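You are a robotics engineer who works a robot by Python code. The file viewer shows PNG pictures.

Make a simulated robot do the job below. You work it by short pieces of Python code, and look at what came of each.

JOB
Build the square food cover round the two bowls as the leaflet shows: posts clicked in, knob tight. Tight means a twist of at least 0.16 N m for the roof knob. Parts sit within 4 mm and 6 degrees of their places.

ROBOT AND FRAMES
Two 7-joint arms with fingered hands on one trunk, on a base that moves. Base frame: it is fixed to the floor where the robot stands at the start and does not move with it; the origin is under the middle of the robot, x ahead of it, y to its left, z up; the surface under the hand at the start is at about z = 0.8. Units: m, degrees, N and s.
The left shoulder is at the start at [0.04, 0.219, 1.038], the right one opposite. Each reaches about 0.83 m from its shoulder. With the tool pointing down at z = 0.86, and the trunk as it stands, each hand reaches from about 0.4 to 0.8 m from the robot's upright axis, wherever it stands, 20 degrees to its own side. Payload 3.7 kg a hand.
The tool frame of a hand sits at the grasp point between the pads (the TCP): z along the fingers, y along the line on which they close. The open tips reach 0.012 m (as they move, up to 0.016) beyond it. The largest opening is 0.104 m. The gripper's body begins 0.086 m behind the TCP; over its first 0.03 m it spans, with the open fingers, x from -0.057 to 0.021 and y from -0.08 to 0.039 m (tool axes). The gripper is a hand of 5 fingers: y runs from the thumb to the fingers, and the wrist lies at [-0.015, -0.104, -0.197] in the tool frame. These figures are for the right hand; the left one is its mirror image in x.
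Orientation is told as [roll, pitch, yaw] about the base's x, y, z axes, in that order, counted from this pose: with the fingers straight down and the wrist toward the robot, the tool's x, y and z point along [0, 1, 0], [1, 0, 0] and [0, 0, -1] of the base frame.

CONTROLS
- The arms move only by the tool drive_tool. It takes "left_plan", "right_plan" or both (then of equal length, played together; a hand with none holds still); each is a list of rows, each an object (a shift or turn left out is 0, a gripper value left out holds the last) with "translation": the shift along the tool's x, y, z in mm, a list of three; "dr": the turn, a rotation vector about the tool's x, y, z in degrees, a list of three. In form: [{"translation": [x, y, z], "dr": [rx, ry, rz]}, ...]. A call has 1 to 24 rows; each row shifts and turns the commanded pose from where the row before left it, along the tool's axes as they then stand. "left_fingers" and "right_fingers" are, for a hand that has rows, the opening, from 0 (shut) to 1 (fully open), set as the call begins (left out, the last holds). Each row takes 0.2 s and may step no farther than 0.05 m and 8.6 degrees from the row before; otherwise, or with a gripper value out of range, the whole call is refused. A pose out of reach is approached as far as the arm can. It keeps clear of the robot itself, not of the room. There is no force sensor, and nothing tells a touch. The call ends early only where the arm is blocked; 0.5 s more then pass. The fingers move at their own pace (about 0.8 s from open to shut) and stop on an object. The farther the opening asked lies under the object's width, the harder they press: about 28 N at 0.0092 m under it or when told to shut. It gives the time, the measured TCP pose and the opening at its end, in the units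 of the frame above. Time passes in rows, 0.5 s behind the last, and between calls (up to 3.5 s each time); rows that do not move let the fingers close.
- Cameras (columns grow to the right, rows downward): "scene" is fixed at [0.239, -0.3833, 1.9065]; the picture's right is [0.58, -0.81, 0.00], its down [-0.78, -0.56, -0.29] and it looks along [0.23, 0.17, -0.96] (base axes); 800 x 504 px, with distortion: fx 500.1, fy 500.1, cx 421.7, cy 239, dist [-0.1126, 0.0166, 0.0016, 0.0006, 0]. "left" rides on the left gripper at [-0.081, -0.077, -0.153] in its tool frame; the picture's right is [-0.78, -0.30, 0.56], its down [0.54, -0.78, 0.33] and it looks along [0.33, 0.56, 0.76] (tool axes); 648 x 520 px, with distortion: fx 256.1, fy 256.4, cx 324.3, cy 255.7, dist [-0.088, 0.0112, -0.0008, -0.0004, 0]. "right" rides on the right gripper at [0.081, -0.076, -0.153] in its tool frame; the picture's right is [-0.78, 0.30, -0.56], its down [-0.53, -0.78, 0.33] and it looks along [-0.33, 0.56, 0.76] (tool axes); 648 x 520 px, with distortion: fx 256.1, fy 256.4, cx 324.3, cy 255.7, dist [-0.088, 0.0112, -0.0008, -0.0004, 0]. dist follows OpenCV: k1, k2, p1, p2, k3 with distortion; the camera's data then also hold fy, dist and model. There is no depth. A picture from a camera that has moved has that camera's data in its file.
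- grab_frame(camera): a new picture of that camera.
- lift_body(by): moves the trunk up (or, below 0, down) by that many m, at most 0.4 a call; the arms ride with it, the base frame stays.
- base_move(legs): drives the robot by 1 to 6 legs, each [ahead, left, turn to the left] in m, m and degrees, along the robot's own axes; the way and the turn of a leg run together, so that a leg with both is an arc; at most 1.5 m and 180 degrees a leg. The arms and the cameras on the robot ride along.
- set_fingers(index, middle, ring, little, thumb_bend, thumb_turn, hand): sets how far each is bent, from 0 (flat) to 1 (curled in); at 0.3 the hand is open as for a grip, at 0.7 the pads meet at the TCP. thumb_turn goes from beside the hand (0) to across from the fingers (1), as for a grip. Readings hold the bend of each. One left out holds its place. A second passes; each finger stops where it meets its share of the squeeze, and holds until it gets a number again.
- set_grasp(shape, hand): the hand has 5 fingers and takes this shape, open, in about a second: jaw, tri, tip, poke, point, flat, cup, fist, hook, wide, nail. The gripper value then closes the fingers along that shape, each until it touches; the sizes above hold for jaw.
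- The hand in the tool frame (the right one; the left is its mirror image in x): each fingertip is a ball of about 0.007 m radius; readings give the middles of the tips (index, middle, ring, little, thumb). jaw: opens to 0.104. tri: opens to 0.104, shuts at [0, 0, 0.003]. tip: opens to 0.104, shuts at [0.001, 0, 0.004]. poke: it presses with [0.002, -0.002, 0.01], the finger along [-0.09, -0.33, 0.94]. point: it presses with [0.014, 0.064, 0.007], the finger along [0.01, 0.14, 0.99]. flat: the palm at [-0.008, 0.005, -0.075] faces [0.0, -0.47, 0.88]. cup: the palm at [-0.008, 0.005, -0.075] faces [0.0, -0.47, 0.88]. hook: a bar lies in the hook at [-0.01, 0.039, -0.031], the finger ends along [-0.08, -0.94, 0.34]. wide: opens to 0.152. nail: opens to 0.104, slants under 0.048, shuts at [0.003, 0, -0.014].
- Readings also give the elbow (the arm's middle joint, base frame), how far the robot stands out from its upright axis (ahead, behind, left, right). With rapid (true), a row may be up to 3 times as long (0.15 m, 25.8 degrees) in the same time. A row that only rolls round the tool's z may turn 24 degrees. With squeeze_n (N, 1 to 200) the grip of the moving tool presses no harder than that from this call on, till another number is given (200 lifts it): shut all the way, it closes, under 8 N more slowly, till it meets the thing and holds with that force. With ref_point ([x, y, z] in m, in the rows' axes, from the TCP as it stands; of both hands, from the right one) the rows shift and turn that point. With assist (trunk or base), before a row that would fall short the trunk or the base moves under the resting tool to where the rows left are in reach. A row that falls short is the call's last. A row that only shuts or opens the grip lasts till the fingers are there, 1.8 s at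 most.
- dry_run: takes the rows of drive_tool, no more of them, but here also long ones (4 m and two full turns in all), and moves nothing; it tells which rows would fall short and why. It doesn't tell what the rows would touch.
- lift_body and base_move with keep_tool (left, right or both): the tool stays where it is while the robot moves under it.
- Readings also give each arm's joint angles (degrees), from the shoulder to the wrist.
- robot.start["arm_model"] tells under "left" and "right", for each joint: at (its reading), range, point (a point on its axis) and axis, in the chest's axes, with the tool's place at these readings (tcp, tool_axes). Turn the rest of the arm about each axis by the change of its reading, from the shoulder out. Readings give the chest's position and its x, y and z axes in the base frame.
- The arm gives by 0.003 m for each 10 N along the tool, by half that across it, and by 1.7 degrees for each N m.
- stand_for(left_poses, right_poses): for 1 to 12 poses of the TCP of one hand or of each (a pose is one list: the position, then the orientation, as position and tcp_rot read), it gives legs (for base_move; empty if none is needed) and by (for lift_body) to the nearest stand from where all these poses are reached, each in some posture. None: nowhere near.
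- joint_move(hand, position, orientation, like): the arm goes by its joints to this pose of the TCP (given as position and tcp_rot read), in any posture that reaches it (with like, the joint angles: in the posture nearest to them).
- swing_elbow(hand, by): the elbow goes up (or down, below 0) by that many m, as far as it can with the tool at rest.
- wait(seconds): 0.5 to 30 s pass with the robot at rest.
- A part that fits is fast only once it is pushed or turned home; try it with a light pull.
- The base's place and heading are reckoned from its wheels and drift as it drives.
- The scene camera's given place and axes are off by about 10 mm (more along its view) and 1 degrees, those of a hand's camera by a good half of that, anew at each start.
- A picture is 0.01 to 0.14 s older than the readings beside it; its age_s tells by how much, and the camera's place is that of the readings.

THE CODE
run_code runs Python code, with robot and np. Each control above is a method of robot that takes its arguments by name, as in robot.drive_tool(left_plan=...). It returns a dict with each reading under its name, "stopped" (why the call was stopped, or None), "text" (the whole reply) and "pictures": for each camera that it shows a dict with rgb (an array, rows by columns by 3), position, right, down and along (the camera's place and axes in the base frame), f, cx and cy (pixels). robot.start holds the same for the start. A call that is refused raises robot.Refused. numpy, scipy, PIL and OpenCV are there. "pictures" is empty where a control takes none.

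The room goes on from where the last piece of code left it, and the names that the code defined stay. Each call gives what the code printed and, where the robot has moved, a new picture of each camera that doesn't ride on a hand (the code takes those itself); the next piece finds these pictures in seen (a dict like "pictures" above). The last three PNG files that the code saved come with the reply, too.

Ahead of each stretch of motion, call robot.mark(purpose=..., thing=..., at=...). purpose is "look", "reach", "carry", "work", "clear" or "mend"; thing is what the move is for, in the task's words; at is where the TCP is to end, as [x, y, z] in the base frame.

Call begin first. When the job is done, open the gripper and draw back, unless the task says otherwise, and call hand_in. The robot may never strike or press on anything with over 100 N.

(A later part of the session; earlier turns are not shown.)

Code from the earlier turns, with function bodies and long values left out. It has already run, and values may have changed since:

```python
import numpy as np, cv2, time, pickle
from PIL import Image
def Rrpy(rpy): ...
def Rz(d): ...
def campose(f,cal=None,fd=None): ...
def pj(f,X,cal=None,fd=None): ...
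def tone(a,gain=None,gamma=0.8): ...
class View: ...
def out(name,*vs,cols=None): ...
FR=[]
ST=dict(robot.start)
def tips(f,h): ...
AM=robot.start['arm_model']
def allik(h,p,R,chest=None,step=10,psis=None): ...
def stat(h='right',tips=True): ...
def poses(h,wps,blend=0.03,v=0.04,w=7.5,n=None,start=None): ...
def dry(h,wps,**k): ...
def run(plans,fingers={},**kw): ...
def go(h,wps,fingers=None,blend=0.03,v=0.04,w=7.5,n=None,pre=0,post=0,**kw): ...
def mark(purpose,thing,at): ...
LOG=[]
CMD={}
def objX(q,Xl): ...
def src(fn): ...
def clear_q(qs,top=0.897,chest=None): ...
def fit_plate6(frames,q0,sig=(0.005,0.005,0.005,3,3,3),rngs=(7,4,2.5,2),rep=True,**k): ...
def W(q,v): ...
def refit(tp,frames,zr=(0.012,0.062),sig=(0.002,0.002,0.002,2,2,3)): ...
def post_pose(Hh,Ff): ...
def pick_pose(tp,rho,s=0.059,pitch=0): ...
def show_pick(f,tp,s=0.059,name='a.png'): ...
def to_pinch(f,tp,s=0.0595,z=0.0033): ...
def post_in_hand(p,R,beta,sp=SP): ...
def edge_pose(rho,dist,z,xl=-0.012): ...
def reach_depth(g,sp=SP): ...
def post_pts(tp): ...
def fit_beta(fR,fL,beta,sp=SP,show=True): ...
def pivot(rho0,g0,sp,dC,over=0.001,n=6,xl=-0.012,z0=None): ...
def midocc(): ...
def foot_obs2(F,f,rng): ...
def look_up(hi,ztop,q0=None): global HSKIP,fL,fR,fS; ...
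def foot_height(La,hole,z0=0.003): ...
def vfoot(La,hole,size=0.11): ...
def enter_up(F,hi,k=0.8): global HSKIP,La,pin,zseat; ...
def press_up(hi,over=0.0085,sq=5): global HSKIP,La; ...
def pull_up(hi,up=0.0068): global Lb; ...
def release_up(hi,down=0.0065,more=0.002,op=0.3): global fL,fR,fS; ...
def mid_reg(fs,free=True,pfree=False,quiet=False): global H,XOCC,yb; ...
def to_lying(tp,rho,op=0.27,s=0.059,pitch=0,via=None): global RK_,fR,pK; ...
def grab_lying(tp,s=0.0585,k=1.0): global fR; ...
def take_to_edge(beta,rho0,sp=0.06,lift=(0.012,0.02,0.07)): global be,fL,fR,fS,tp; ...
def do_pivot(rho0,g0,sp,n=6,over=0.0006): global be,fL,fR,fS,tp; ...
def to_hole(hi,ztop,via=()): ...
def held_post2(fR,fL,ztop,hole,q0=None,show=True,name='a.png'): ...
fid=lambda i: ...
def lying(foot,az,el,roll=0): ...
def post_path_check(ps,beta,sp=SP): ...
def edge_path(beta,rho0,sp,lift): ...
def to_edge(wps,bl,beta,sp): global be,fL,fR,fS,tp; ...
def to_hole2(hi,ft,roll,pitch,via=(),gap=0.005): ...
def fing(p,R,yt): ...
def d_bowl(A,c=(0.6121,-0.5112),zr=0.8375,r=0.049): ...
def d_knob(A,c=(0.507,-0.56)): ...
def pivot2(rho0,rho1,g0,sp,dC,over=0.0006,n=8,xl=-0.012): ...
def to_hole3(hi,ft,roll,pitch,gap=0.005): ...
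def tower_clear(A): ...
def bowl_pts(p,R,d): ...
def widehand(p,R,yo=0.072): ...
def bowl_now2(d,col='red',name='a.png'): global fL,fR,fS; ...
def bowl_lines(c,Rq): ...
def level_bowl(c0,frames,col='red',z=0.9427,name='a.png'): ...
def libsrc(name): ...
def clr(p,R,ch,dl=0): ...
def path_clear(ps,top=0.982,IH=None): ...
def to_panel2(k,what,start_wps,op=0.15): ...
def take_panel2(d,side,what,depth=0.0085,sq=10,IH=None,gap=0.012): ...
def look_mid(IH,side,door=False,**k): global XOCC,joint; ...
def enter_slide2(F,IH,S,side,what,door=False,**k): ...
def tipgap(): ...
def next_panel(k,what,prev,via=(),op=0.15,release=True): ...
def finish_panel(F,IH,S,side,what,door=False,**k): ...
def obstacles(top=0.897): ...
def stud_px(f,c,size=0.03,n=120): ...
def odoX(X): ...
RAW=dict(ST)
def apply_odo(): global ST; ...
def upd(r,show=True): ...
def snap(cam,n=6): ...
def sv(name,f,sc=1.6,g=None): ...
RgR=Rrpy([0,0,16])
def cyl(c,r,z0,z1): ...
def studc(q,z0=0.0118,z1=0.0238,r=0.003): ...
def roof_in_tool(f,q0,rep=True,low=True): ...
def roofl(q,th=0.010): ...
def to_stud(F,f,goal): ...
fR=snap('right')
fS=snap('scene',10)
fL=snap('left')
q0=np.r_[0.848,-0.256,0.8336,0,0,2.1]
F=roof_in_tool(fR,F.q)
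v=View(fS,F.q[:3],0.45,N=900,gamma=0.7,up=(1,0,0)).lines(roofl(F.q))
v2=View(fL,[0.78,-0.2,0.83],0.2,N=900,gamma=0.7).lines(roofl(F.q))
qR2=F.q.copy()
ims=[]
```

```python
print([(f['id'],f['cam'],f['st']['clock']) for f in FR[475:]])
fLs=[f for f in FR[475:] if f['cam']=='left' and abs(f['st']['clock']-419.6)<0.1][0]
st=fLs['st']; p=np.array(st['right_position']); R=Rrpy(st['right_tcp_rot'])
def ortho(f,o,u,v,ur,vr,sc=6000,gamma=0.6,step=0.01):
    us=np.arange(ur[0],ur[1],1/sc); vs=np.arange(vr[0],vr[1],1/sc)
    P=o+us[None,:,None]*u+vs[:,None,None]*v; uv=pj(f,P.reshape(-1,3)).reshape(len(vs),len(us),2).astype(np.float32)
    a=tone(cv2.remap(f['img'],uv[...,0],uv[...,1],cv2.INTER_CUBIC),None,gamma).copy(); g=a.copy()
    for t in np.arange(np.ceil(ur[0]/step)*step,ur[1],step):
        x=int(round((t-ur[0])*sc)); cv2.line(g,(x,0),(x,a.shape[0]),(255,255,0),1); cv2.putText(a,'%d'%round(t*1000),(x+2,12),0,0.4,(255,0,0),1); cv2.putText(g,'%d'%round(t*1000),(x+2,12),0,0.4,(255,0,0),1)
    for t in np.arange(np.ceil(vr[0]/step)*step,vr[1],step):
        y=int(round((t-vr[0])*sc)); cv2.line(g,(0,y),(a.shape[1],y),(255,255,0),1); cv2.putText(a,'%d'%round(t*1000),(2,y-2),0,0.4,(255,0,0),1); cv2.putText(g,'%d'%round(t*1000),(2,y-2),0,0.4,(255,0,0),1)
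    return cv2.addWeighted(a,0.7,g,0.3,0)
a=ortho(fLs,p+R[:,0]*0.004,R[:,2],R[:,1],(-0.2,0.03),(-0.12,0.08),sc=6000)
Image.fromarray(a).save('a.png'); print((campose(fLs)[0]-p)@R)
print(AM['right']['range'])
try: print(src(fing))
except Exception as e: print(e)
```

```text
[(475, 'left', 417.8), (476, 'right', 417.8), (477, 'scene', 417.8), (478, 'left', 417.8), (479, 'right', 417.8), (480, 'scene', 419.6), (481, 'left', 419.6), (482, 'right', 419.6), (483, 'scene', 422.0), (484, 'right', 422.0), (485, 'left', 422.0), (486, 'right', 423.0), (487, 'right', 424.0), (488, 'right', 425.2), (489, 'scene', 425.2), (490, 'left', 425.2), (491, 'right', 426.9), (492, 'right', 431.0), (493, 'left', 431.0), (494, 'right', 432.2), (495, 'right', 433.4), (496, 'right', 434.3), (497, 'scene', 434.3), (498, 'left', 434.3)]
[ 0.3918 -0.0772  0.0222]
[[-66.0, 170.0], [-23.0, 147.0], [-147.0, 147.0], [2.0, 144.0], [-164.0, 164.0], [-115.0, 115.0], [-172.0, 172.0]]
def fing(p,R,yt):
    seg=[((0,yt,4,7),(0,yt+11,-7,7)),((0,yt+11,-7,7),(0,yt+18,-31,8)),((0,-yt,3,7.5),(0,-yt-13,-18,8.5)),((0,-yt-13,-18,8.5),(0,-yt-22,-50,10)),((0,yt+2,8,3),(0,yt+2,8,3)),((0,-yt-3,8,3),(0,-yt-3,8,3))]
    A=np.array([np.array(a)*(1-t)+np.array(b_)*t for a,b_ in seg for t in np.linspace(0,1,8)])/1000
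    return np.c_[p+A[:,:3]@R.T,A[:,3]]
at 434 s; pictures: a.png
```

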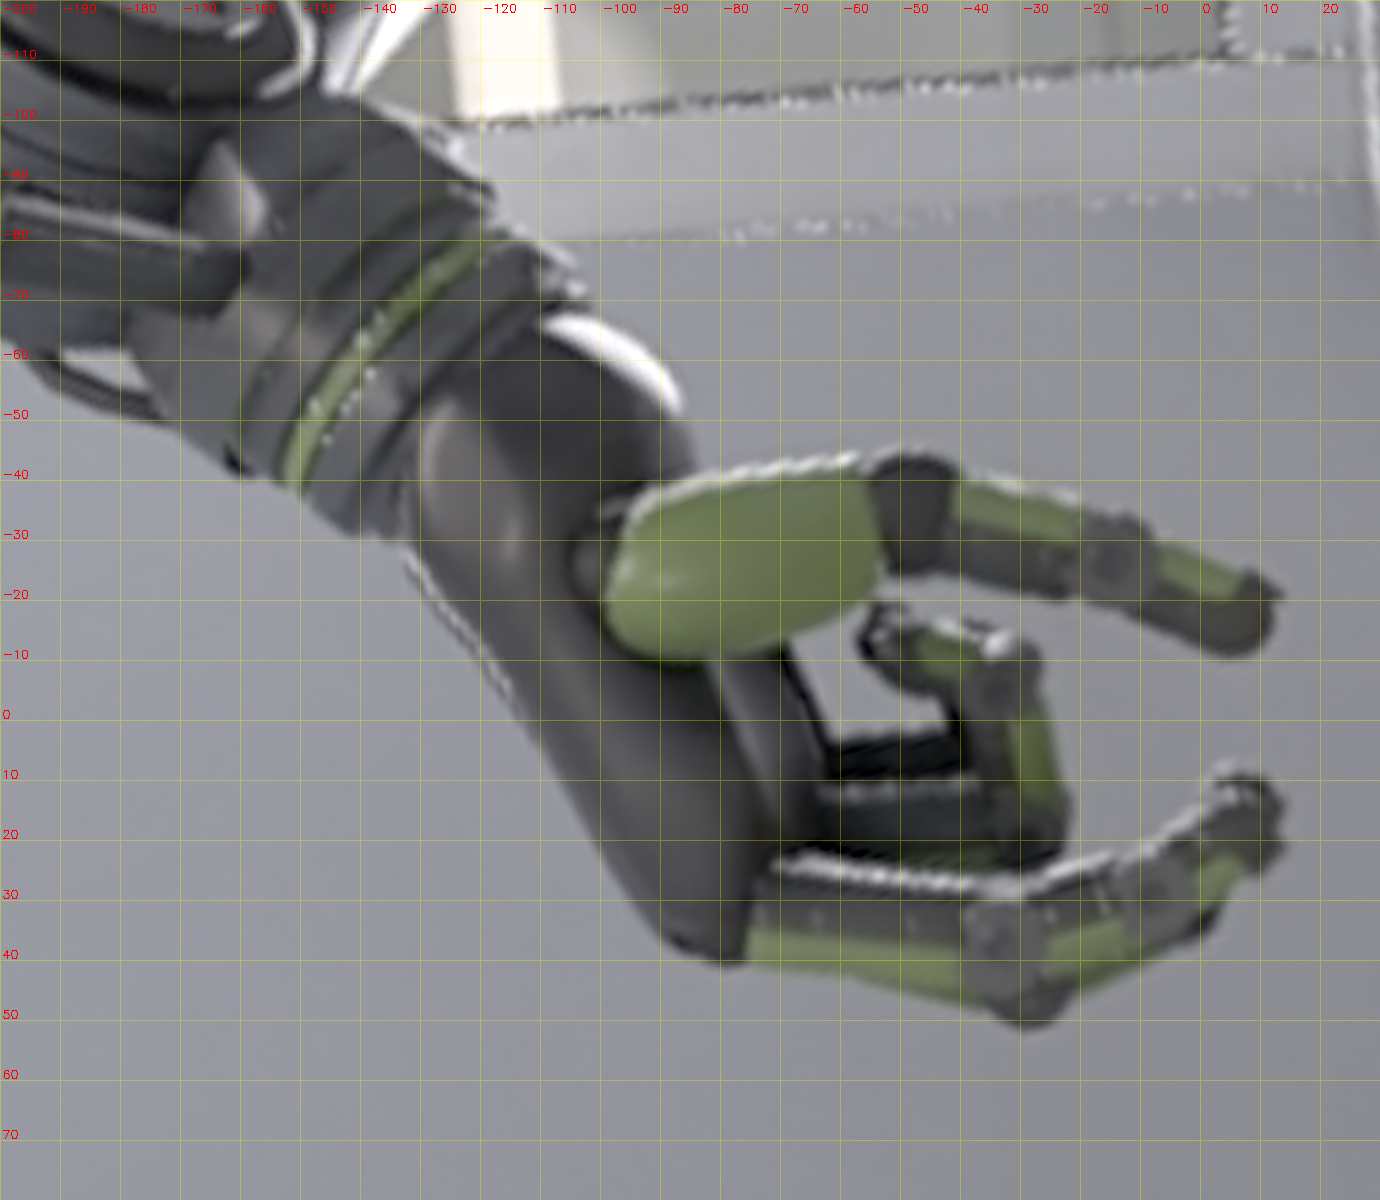

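```python
def Redge(az,al,roll=0):
    a,p=np.radians([az,al]); z=np.array([np.cos(a)*np.cos(p),np.sin(a)*np.cos(p),-np.sin(p)]); y=np.array([-np.cos(a)*np.sin(p),-np.sin(a)*np.sin(p),-np.cos(p)])
    return np.array([np.cross(y,z),y,z]).T@Rz(roll)
def show(p,R,ch=None,top=0.982):
    s=allik('right',p,R,chest=ch,step=15)
    for x in s: 
        c=clear_q([x[3]],top,chest=ch); print('   psi',x[1],'mg %.0f'%x[0],np.round(x[3]).astype(int).tolist(),'E',x[2].round(2),{k:c[k][0] for k in('tower','sill','wall')})
print('pick'); show([0.765,-0.325,0.872],Redge(26,4))
for dx in (-0.10,-0.15):
    print('place',dx); show([0.487,-0.2285,0.995],Redge(27,-11),np.array(ST['chest position'])+[dx,0,0])
a=ortho(fS,np.array([0,0,0.8234]),np.array([0,-1.,0]),np.array([-1.,0,0]),(0.12,0.60),(-1.0,-0.66),sc=3500,step=0.02)
Image.fromarray(a).save('a.png')
```

```text
pick
   psi 0 mg 35 [24, 12, 26, 75, 40, -73, 124] E [ 0.33 -0.26  0.95] {'tower': -0.022, 'sill': 0.123, 'wall': 0.109}
   psi 0 mg 24 [24, 12, 26, 75, -140, 73, -56] E [ 0.33 -0.26  0.95] {'tower': -0.022, 'sill': 0.123, 'wall': 0.109}
   psi 15 mg 41 [21, 21, 15, 75, 49, -66, 131] E [ 0.31 -0.3   0.95] {'tower': -0.002, 'sill': 0.123, 'wall': 0.109}
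   psi 15 mg 33 [21, 21, 15, 75, -131, 66, -49] E [ 0.31 -0.3   0.95] {'tower': -0.002, 'sill': 0.123, 'wall': 0.109}
   psi 30 mg 35 [19, 29, 3, 75, 58, -59, 137] E [ 0.3  -0.34  0.97] {'tower': 0.01, 'sill': 0.123, 'wall': 0.109}
   psi 30 mg 42 [19, 29, 3, 75, -122, 59, -43] E [ 0.3  -0.34  0.97] {'tower': 0.01, 'sill': 0.123, 'wall': 0.109}
   psi 45 mg 30 [20, 38, -10, 75, 66, -50, 142] E [ 0.3  -0.37  0.99] {'tower': 0.01, 'sill': 0.123, 'wall': 0.109}
   psi 45 mg 50 [20, 38, -10, 75, -114, 50, -38] E [ 0.3  -0.37  0.99] {'tower': 0.01, 'sill': 0.123, 'wall': 0.109}
   psi 60 mg 25 [23, 46, -24, 75, 75, -41, 147] E [ 0.3  -0.4   1.02] {'tower': 0.01, 'sill': 0.112, 'wall': 0.109}
   psi 60 mg 59 [23, 46, -24, 75, -105, 41, -33] E [ 0.3  -0.4   1.02] {'tower': 0.01, 'sill': 0.112, 'wall': 0.109}
   psi 75 mg 22 [31, 54, -42, 75, 84, -32, 150] E [ 0.31 -0.43  1.06] {'tower': 0.01, 'sill': 0.102, 'wall': 0.109}
   psi 75 mg 68 [31, 54, -42, 75, -96, 32, -30] E [ 0.31 -0.43  1.06] {'tower': 0.01, 'sill': 0.102, 'wall': 0.109}
   psi 90 mg 23 [44, 59, -65, 75, 96, -23, 149] E [ 0.32 -0.44  1.1 ] {'tower': 0.01, 'sill': 0.112, 'wall': 0.109}
   psi 90 mg 69 [44, 59, -65, 75, -84, 23, -31] E [ 0.32 -0.44  1.1 ] {'tower': 0.01, 'sill': 0.112, 'wall': 0.109}
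   psi 105 mg 31 [61, 61, -92, 75, 116, -14, 141] E [ 0.34 -0.45  1.14] {'tower': 0.01, 'sill': 0.118, 'wall': 0.104}
   psi 105 mg 55 [61, 61, -92, 75, -64, 14, -39] E [ 0.34 -0.45  1.14] {'tower': 0.01, 'sill': 0.118, 'wall': 0.104}
   psi 120 mg 28 [77, 59, -119, 75, -11, 7, -81] E [ 0.36 -0.44  1.17] {'tower': 0.01, 'sill': 0.122, 'wall': 0.109}
   psi 135 mg 6 [89, 53, -141, 75, -124, -11, 44] E [ 0.39 -0.42  1.21] {'tower': 0.01, 'sill': 0.123, 'wall': 0.109}
   psi 135 mg 6 [89, 53, -141, 75, 56, 11, -137] E [ 0.39 -0.42  1.21] {'tower': 0.01, 'sill': 0.123, 'wall': 0.109}
place -0.1
   psi 0 mg 13 [-5, -3, 34, 131, 52, -84, 135] E [ 0.08 -0.17  0.91] {'tower': -0.032, 'sill': 0.164, 'wall': 0.195}
   psi 0 mg 13 [-5, -3, 34, 131, -128, 84, -45] E [ 0.08 -0.17  0.91] {'tower': -0.032, 'sill': 0.164, 'wall': 0.195}
   psi 15 mg 13 [-11, 8, 27, 131, 56, -73, 143] E [ 0.05 -0.23  0.91] {'tower': -0.032, 'sill': 0.164, 'wall': 0.195}
   psi 15 mg 13 [-11, 8, 27, 131, -124, 73, -37] E [ 0.05 -0.23  0.91] {'tower': -0.032, 'sill': 0.164, 'wall': 0.195}
   psi 30 mg 13 [-17, 20, 21, 131, 57, -61, 151] E [ 0.02 -0.3   0.93] {'tower': -0.032, 'sill': 0.164, 'wall': 0.195}
   psi 30 mg 13 [-17, 20, 21, 131, -123, 61, -29] E [ 0.02 -0.3   0.93] {'tower': -0.032, 'sill': 0.164, 'wall': 0.195}
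   psi 45 mg 11 [-21, 33, 16, 131, 57, -49, 161] E [ 0.01 -0.36  0.97] {'tower': -0.032, 'sill': 0.155, 'wall': 0.195}
   psi 45 mg 13 [-21, 33, 16, 131, -123, 49, -19] E [ 0.01 -0.36  0.97] {'tower': -0.032, 'sill': 0.155, 'wall': 0.195}
   psi 60 mg 13 [-25, 46, 11, 131, -126, 38, -8] E [ 0.02 -0.41  1.02] {'tower': -0.032, 'sill': 0.105, 'wall': 0.142}
   psi 75 mg 2 [-28, 59, 6, 131, 44, -27, -170] E [ 0.03 -0.45  1.07] {'tower': -0.032, 'sill': 0.086, 'wall': 0.099}
   psi 75 mg 13 [-28, 59, 6, 131, -136, 27, 10] E [ 0.03 -0.45  1.07] {'tower': -0.032, 'sill': 0.086, 'wall': 0.099}
   psi 90 mg 13 [-30, 72, 0, 131, 21, -19, -140] E [ 0.06 -0.48  1.13] {'tower': -0.032, 'sill': 0.108, 'wall': 0.07}
   psi 90 mg 5 [-30, 72, 0, 131, -159, 19, 40] E [ 0.06 -0.48  1.13] {'tower': -0.032, 'sill': 0.108, 'wall': 0.07}
   psi 105 mg 13 [-21, 85, -15, 131, -17, -18, -94] E [ 0.1  -0.49  1.18] {'tower': -0.032, 'sill': 0.153, 'wall': 0.056}
   psi 105 mg 1 [-21, 85, -15, 131, 163, 18, 86] E [ 0.1  -0.49  1.18] {'tower': -0.032, 'sill': 0.153, 'wall': 0.056}
   psi 120 mg 13 [-52, 98, 8, 131, -43, -26, -61] E [ 0.14 -0.49  1.24] {'tower': -0.032, 'sill': 0.164, 'wall': 0.058}
   psi 120 mg 13 [-52, 98, 8, 131, 137, 26, 119] E [ 0.14 -0.49  1.24] {'tower': -0.032, 'sill': 0.164, 'wall': 0.058}
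   psi 135 mg 13 [-49, 111, -2, 131, -53, -36, -43] E [ 0.19 -0.47  1.28] {'tower': -0.032, 'sill': 0.164, 'wall': 0.076}
   psi 135 mg 13 [-49, 111, -2, 131, 127, 36, 137] E [ 0.19 -0.47  1.28] {'tower': -0.032, 'sill': 0.164, 'wall': 0.076}
   psi 150 mg 13 [-51, 125, -7, 131, -57, -48, -31] E [ 0.24 -0.44  1.32] {'tower': -0.032, 'sill': 0.164, 'wall': 0.109}
   psi 150 mg 13 [-51, 125, -7, 131, 123, 48, 149] E [ 0.24 -0.44  1.32] {'tower': -0.032, 'sill': 0.164, 'wall': 0.109}
   psi 165 mg 9 [-55, 138, -12, 131, -58, -60, -21] E [ 0.29 -0.4   1.34] {'tower': -0.032, 'sill': 0.164, 'wall': 0.154}
   psi 165 mg 9 [-55, 138, -12, 131, 122, 60, 159] E [ 0.29 -0.4   1.34] {'tower': -0.032, 'sill': 0.164, 'wall': 0.154}
place -0.15
   psi 0 mg 21 [2, 1, 28, 123, 48, -80, 137] E [ 0.07 -0.19  0.91] {'tower': -0.032, 'sill': 0.164, 'wall': 0.195}
   psi 0 mg 21 [2, 1, 28, 123, -132, 80, -43] E [ 0.07 -0.19  0.91] {'tower': -0.032, 'sill': 0.164, 'wall': 0.195}
   psi 15 mg 21 [-3, 13, 21, 123, 52, -70, 146] E [ 0.04 -0.25  0.91] {'tower': -0.032, 'sill': 0.164, 'wall': 0.195}
   psi 15 mg 21 [-3, 13, 21, 123, -128, 70, -34] E [ 0.04 -0.25  0.91] {'tower': -0.032, 'sill': 0.164, 'wall': 0.195}
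   psi 30 mg 17 [-7, 25, 14, 123, 55, -59, 155] E [ 0.02 -0.32  0.94] {'tower': -0.032, 'sill': 0.164, 'wall': 0.195}
   psi 30 mg 21 [-7, 25, 14, 123, -125, 59, -25] E [ 0.02 -0.32  0.94] {'tower': -0.032, 'sill': 0.164, 'wall': 0.195}
   psi 45 mg 7 [-10, 37, 7, 123, 55, -48, 165] E [ 0.02 -0.37  0.97] {'tower': -0.032, 'sill': 0.138, 'wall': 0.178}
   psi 45 mg 21 [-10, 37, 7, 123, -125, 48, -15] E [ 0.02 -0.37  0.97] {'tower': -0.032, 'sill': 0.138, 'wall': 0.178}
   psi 60 mg 21 [-11, 50, 0, 123, -127, 37, -3] E [ 0.02 -0.42  1.02] {'tower': -0.032, 'sill': 0.093, 'wall': 0.129}
   psi 75 mg 6 [-9, 62, -9, 123, 44, -26, -166] E [ 0.04 -0.46  1.07] {'tower': -0.032, 'sill': 0.082, 'wall': 0.092}
   psi 75 mg 21 [-9, 62, -9, 123, -136, 26, 14] E [ 0.04 -0.46  1.07] {'tower': -0.032, 'sill': 0.082, 'wall': 0.092}
   psi 90 mg 21 [2, 74, -28, 123, 23, -19, -136] E [ 0.06 -0.48  1.13] {'tower': -0.032, 'sill': 0.11, 'wall': 0.068}
   psi 90 mg 7 [2, 74, -28, 123, -157, 19, 44] E [ 0.06 -0.48  1.13] {'tower': -0.032, 'sill': 0.11, 'wall': 0.068}
   psi 105 mg 21 [57, 82, -90, 123, -14, -18, -91] E [ 0.09 -0.49  1.19] {'tower': -0.032, 'sill': 0.158, 'wall': 0.06}
   psi 135 mg 9 [-57, 118, 9, 123, -51, -34, -37] E [ 0.18 -0.46  1.29] {'tower': -0.032, 'sill': 0.164, 'wall': 0.092}
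   psi 135 mg 9 [-57, 118, 9, 123, 129, 34, 143] E [ 0.18 -0.46  1.29] {'tower': -0.032, 'sill': 0.164, 'wall': 0.092}
   psi 150 mg 11 [-55, 130, 0, 123, -55, -45, -24] E [ 0.22 -0.42  1.32] {'tower': -0.032, 'sill': 0.164, 'wall': 0.129}
   psi 150 mg 11 [-55, 130, 0, 123, 125, 45, 156] E [ 0.22 -0.42  1.32] {'tower': -0.032, 'sill': 0.164, 'wall': 0.129}
   psi 165 mg 4 [-56, 143, -7, 123, -55, -56, -14] E [ 0.26 -0.37  1.35] {'tower': -0.032, 'sill': 0.164, 'wall': 0.178}
   psi 165 mg 4 [-56, 143, -7, 123, 125, 56, 166] E [ 0.26 -0.37  1.35] {'tower': -0.032, 'sill': 0.164, 'wall': 0.178}
at 434 s; pictures: a.png
```

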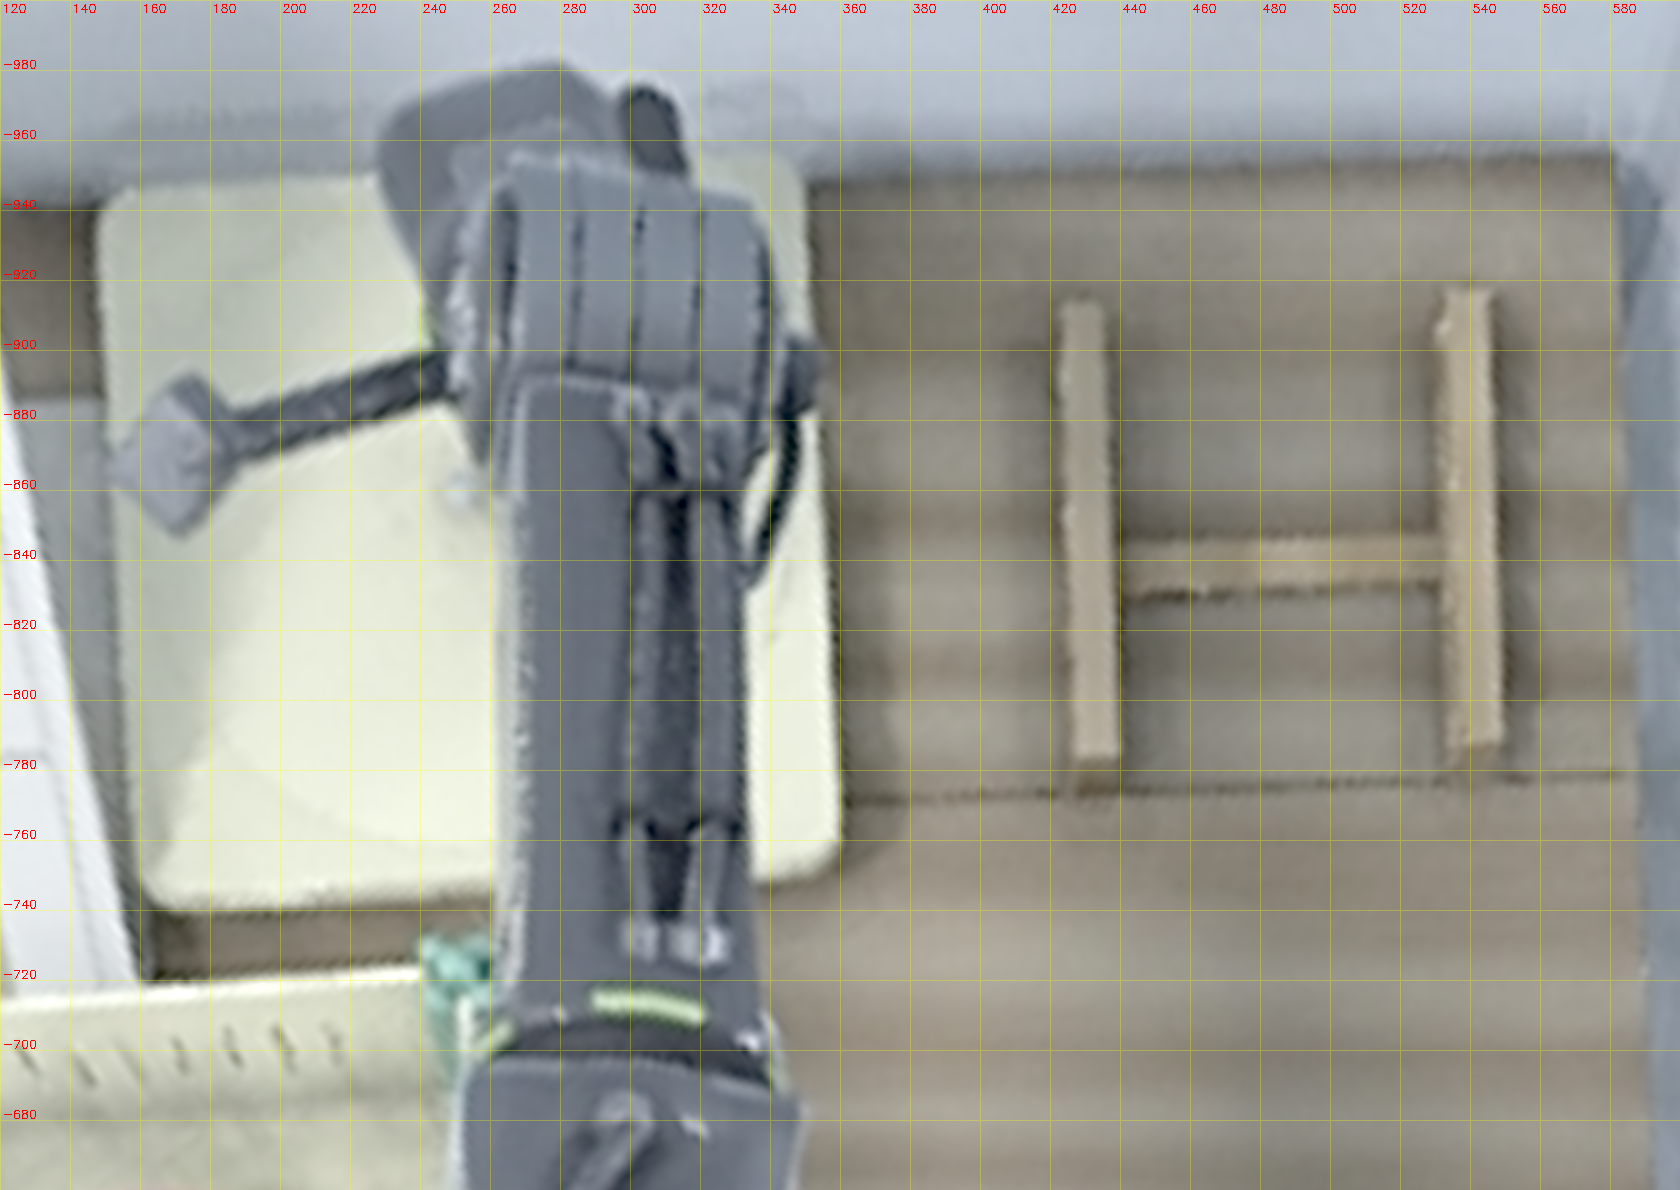

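```python
ch0=np.array(ST['chest position'])
for d in ([-0.10,0,0],[-0.15,0,0],[-0.2,0,0],[-0.15,0,-0.08],[-0.2,0,-0.08],[-0.15,0,-0.15],[-0.2,-0.05,0]):
    s=[x for x in allik('right',[0.487,-0.2285,0.995],Redge(28,-11),chest=ch0+d,step=15) if x[3][5]<0 and x[3][4]>0 and x[1]<110]
    print(d,[(int(x[1]),round(x[0]),int(x[3][6])) for x in s])
for L in LOG:
    if 178<L.get('clock',0)<188 or 232<L.get('clock',0)<240: print(L['clock'],L['right_position'],np.round(L['right_joint angles']).astype(int).tolist(),L.get('stopped'))
print(RAW["right joints allow a turn about the tool's z of"])
```

```text
[-0.1, 0, 0] [(0, 14, 133), (15, 14, 142), (30, 14, 150), (45, 13, 158), (60, 2, 169), (90, 14, -144)]
[-0.15, 0, 0] [(0, 21, 136), (15, 21, 145), (30, 18, 153), (45, 9, 162), (75, 2, -169), (90, 21, -140)]
[-0.2, 0, 0] [(0, 27, 137), (15, 26, 146), (30, 17, 155), (45, 8, 164), (75, 2, -169), (90, 30, -142)]
[-0.15, 0, -0.08] [(0, 15, 149), (15, 14, 158), (30, 5, 166), (75, 7, -164), (90, 15, -146), (105, 15, -110)]
[-0.2, 0, -0.08] [(0, 23, 148), (15, 14, 157), (30, 6, 166), (75, 7, -165), (90, 24, -148), (105, 18, -113)]
[-0.15, 0, -0.15] [(0, 11, 161), (15, 2, 169), (60, 3, -169), (75, 11, -161), (90, 12, -149), (105, 12, -127)]
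[-0.2, -0.05, 0] [(0, 25, 143), (15, 18, 153), (30, 7, 164), (60, 3, -168), (75, 23, -148), (90, 27, -120)]
178.1 [0.4776, -0.1915, 0.8793] [27, 54, -38, 132, 27, -84, 51] None
179.0 [0.4777, -0.1899, 0.8815] [27, 54, -38, 133, 27, -84, 51] None
181.1 [0.6108, -0.3437, 1.0099] [20, 65, -18, 117, 14, -52, 58] None
185.9 [0.7139, -0.4479, 0.9852] [46, 52, -34, 83, -148, 59, 37] None
187.1 [0.7139, -0.4478, 0.9851] [46, 52, -34, 83, -148, 59, 37] None
233.5 [0.5896, -0.3402, 1.0001] [49, 79, -48, 90, -69, 52, -77] None
234.4 [0.5894, -0.3399, 0.9999] [49, 79, -48, 90, -69, 52, -77] None
239.0 [0.5342, -0.3941, 0.941] [-4, 77, 5, 99, 95, -42, -12] None
[0.0, 0.0]
at 434 s; pictures: none, as the robot has not moved
```

```python
Xs=objX(qR2,np.array([[0,0,0.0118]]))[0]; p0,R0_=CMD['right']; Sc=p0+(Xs-fR['tp'])   # stud base in command coordinates
Rp=Rrpy([0,0,18]); pa=Sc+Rp@np.array([0.0135,0.0003,-0.0135])
wps=[(p0+[0,0,0.008],RgR),(np.r_[pa[:2],p0[2]+0.008],Rp),(pa,Rp)]
ps=poses('right',wps,blend=0.004,v=0.012); path_clear(ps); print([np.round((p-Sc)*1000,1).tolist() for p,R in ps])
dry('right',wps,blend=0.004,v=0.012);
```

```text
5 rows {'tower': (0.04, 4), 'leaf': (0.017, 3), 'left': (0.284, 0), 'sill': (0.229, 3), 'wall': (0.232, 2)}
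[[9.1, -12.6, 26.3], [4.0, -2.5, 27.1], [-1.3, 7.8, 27.1], [-3.9, 12.9, 19.8], [-3.9, 12.9, 13.5]]
dry 5 every row is in reach
at 434 s; pictures: scene
```

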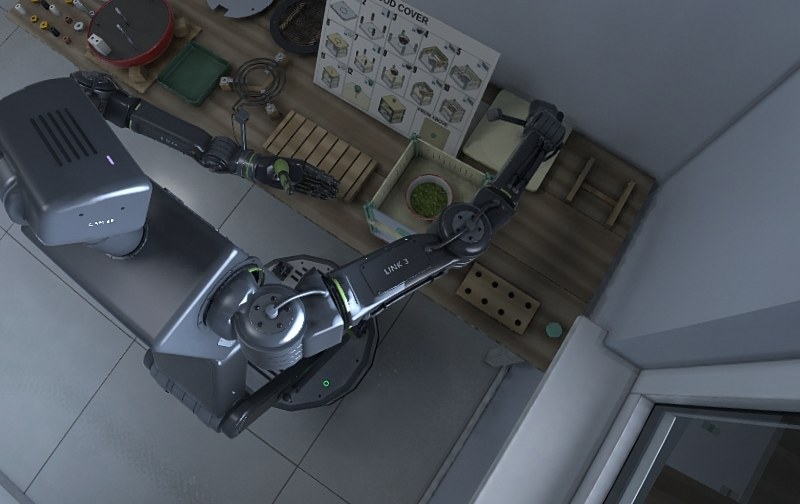

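```python
mark('mend','roof',pa)
wps=[(p0+[0,0,0.010],RgR),(np.r_[pa[:2],p0[2]+0.010],Rp),(pa,Rp)]
r=go('right',wps,blend=0.004,v=0.012,fingers=0.01)
stat('right'); fR=snap('right'); F=roof_in_tool(fR,qR2)
v=View(fR,fR['tp']-[0,0,0.007],0.06,N=900,gamma=0.7).lines(studc(F.q)).ball(tips(fR,'right')[[0,4]],0.0063)
out('a.png',v)
```

```text
right t=436.1 [ 0.8377 -0.2437  0.8612] [0.1, 0.1, 18.0] err mm [-1.7  0.6  2.7] deg [ 0.06  0.13 -0.  ] gap 0.0 elb [0.4579, -0.3259, 1.1293] q [70, 30, -80, 41, 86, -40, -12] chest [0.1521, 0.0393, 1.2219]
   bend [0.71, 1.0, 1.0, 1.0, 0.7, 1.0] tips [[3.9, 2.2, 3.8], [-8.4, -1.6, -59.0], [-25.4, -4.5, -64.4], [-36.5, -6.3, -70.9], [-3.4, -1.7, 1.1]]
plate [ 0.8447 -0.2568  0.8341] [-0.2  -0.15  3.38] sd [0.05 0.11 0.16] [0.2  0.17 0.03]
   rt0 n8 0.00±0.14 | rt1 n25 -0.00±0.13 | rt2 n24 0.01±0.07 | rt3 n13 0.01±0.09
stud base/top in tool [[-14.55, 2.6, 15.25], [-14.48, 2.56, 3.25]] rel yaw -14.62
at 436 s; pictures: scene, a.png
```

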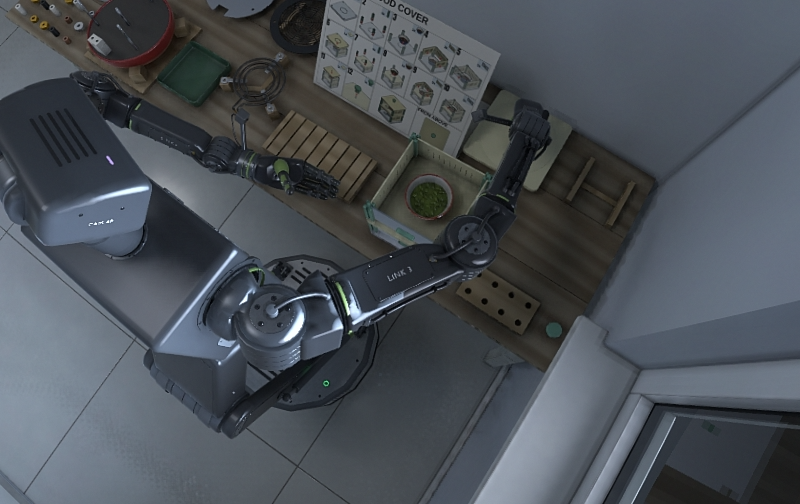

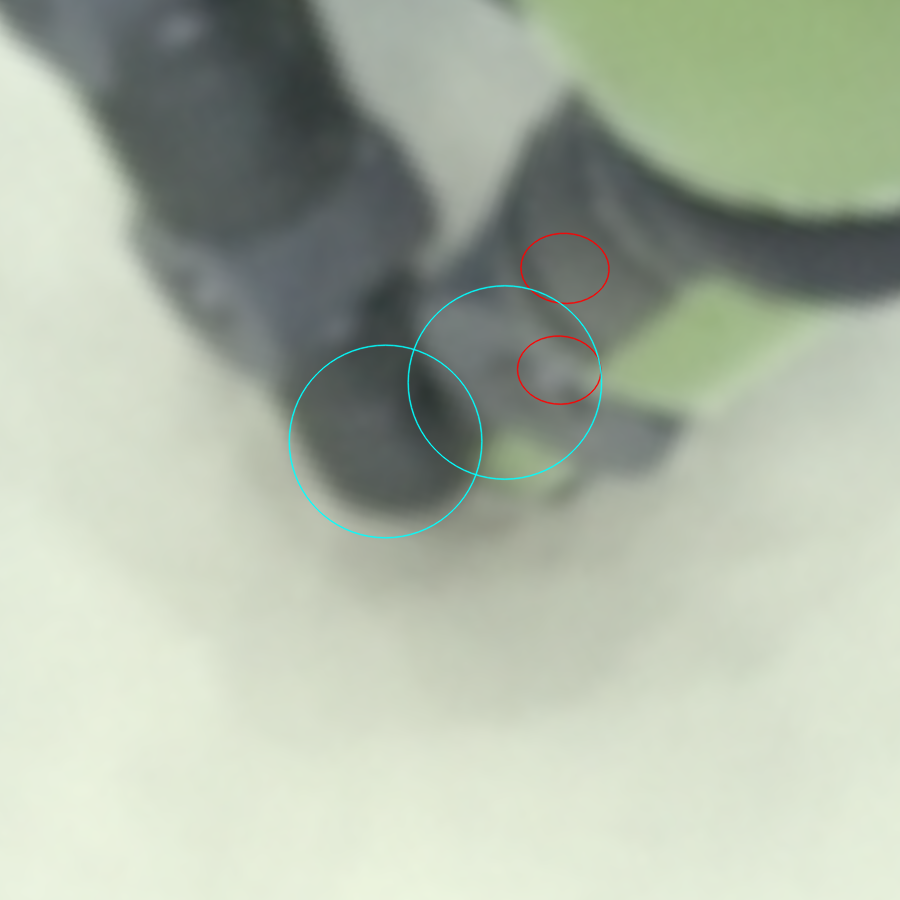

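```python
p0=CMD['right'][0]
p1=p0+Rp@np.array([-0.0035,0.0026+0.0005,0.0022])
r=run({'right':[(p1,Rp)]*2},{'right':0.022})
stat('right'); fR=snap('right'); F=roof_in_tool(fR,qR2)
v=View(fR,fR['tp']-[0,0,0.007],0.06,N=900,gamma=0.7).lines(studc(F.q)).ball(tips(fR,'right')[[0,4]],0.0063)
out('a.png',v)
```

```text
right t=437.0 [ 0.8422 -0.2461  0.8585] [0.1, 0.1, 18.0] err mm [-1.2  0.6  2.2] deg [ 0.06  0.13 -0.  ] gap 0.0036 elb [0.4627, -0.3148, 1.1263] q [70, 29, -78, 37, 87, -41, -15] chest [0.1512, 0.0394, 1.2234]
   bend [0.7, 0.94, 0.97, 0.98, 0.69, 1.0] tips [[2.2, 6.5, 4.0], [-8.9, -3.7, -48.5], [-25.5, -7.5, -58.8], [-37.6, -8.3, -64.8], [0.5, -7.7, 1.5]]
plate [ 0.8464 -0.2591  0.8342] [-0.23 -0.07  3.2 ] sd [0.05 0.1  0.12] [0.16 0.15 0.03]
   rt0 n12 -0.03±0.14 | rt1 n28 0.01±0.13 | rt2 n23 -0.01±0.10 | rt3 n13 -0.00±0.11
stud base/top in tool [[-13.63, -0.01, 12.49], [-13.56, -0.03, 0.49]] rel yaw -14.80
at 437 s; pictures: scene, a.png
```

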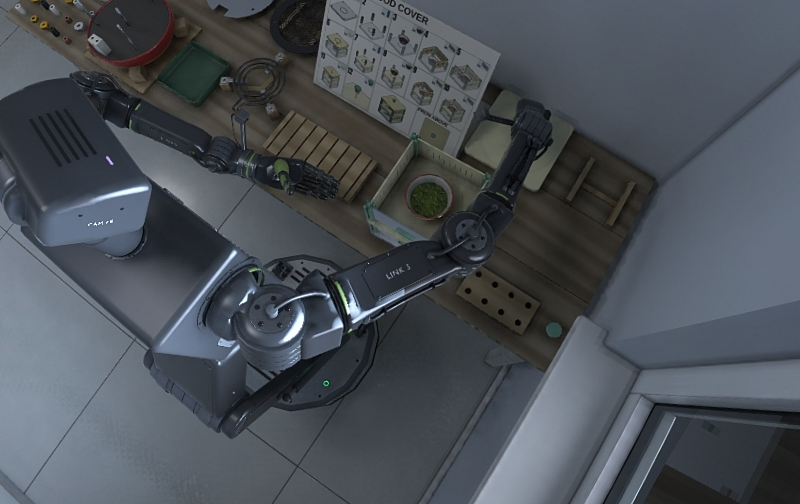

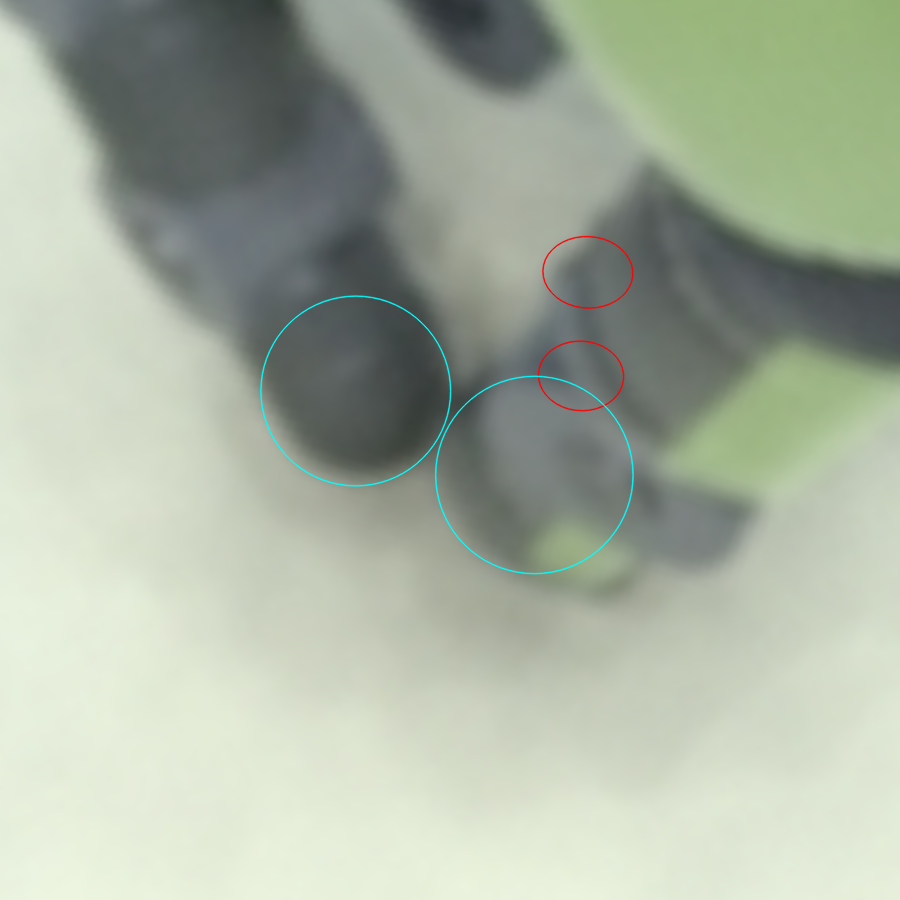

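```python
p0=CMD['right'][0]+[0,0,0.0005]
p1=p0+Rp@np.array([-0.008,0,0]); p2=p1+[-0.009,-0.0255,0]
mark('work','roof',p2)
r=go('right',[(p1,Rp),(p2,Rp)],blend=0.003,v=0.008)
stat('right'); fR=snap('right'); q0=F.q+[-0.008,-0.026,0,0,0,0]
F=fit_plate6([fR],q0,th=0.010,holes=False,ring=False,rngs=(10,7,4,2.5,2)); F=roof_in_tool(fR,F.q)
v=View(fR,fR['tp']-[0,0,0.007],0.06,N=900,gamma=0.7).lines(studc(F.q)).ball(tips(fR,'right')[[0,4]],0.0063); v2=View(fR,F.q[:3],0.33,N=900,gamma=0.7).lines(roofl(F.q))
out('a.png',v,v2)
```

```text
right t=438.7 [ 0.8374 -0.2778  0.8598] [0.3, -0.2, 18.2] err mm [0.5 2.  3. ] deg [ 0.35 -0.1   0.2 ] gap 0.0018 elb [0.45220000000000005, -0.3253, 1.126] q [69, 31, -76, 36, 90, -42, -21] chest [0.1513, 0.0398, 1.2234]
   bend [0.66, 0.93, 0.95, 0.96, 0.68, 1.0] tips [[0.9, 8.9, 4.9], [-9.4, -5.2, -47.4], [-25.1, -7.4, -56.1], [-36.5, -8.0, -61.8], [0.5, -10.3, 3.6]]
plate [ 0.8382 -0.2789  0.8337] [-0.2  -0.    2.73] sd [0.05 0.11 0.09] [0.15 0.12 0.03]
   rt0 n14 -0.01±0.10 | rt1 n28 0.00±0.11 | rt2 n24 0.01±0.11 | rt3 n13 0.00±0.07
plate [ 0.8382 -0.2789  0.8337] [-0.21 -0.    2.73] sd [0.05 0.11 0.09] [0.15 0.12 0.03]
   rt0 n14 0.01±0.11 | rt1 n28 -0.00±0.11 | rt2 n24 -0.01±0.11 | rt3 n13 -0.00±0.05
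stud base/top in tool [[-1.38, 0.39, 14.25], [-1.27, 0.45, 2.25]] rel yaw -15.47
at 439 s; pictures: scene, a.png
```

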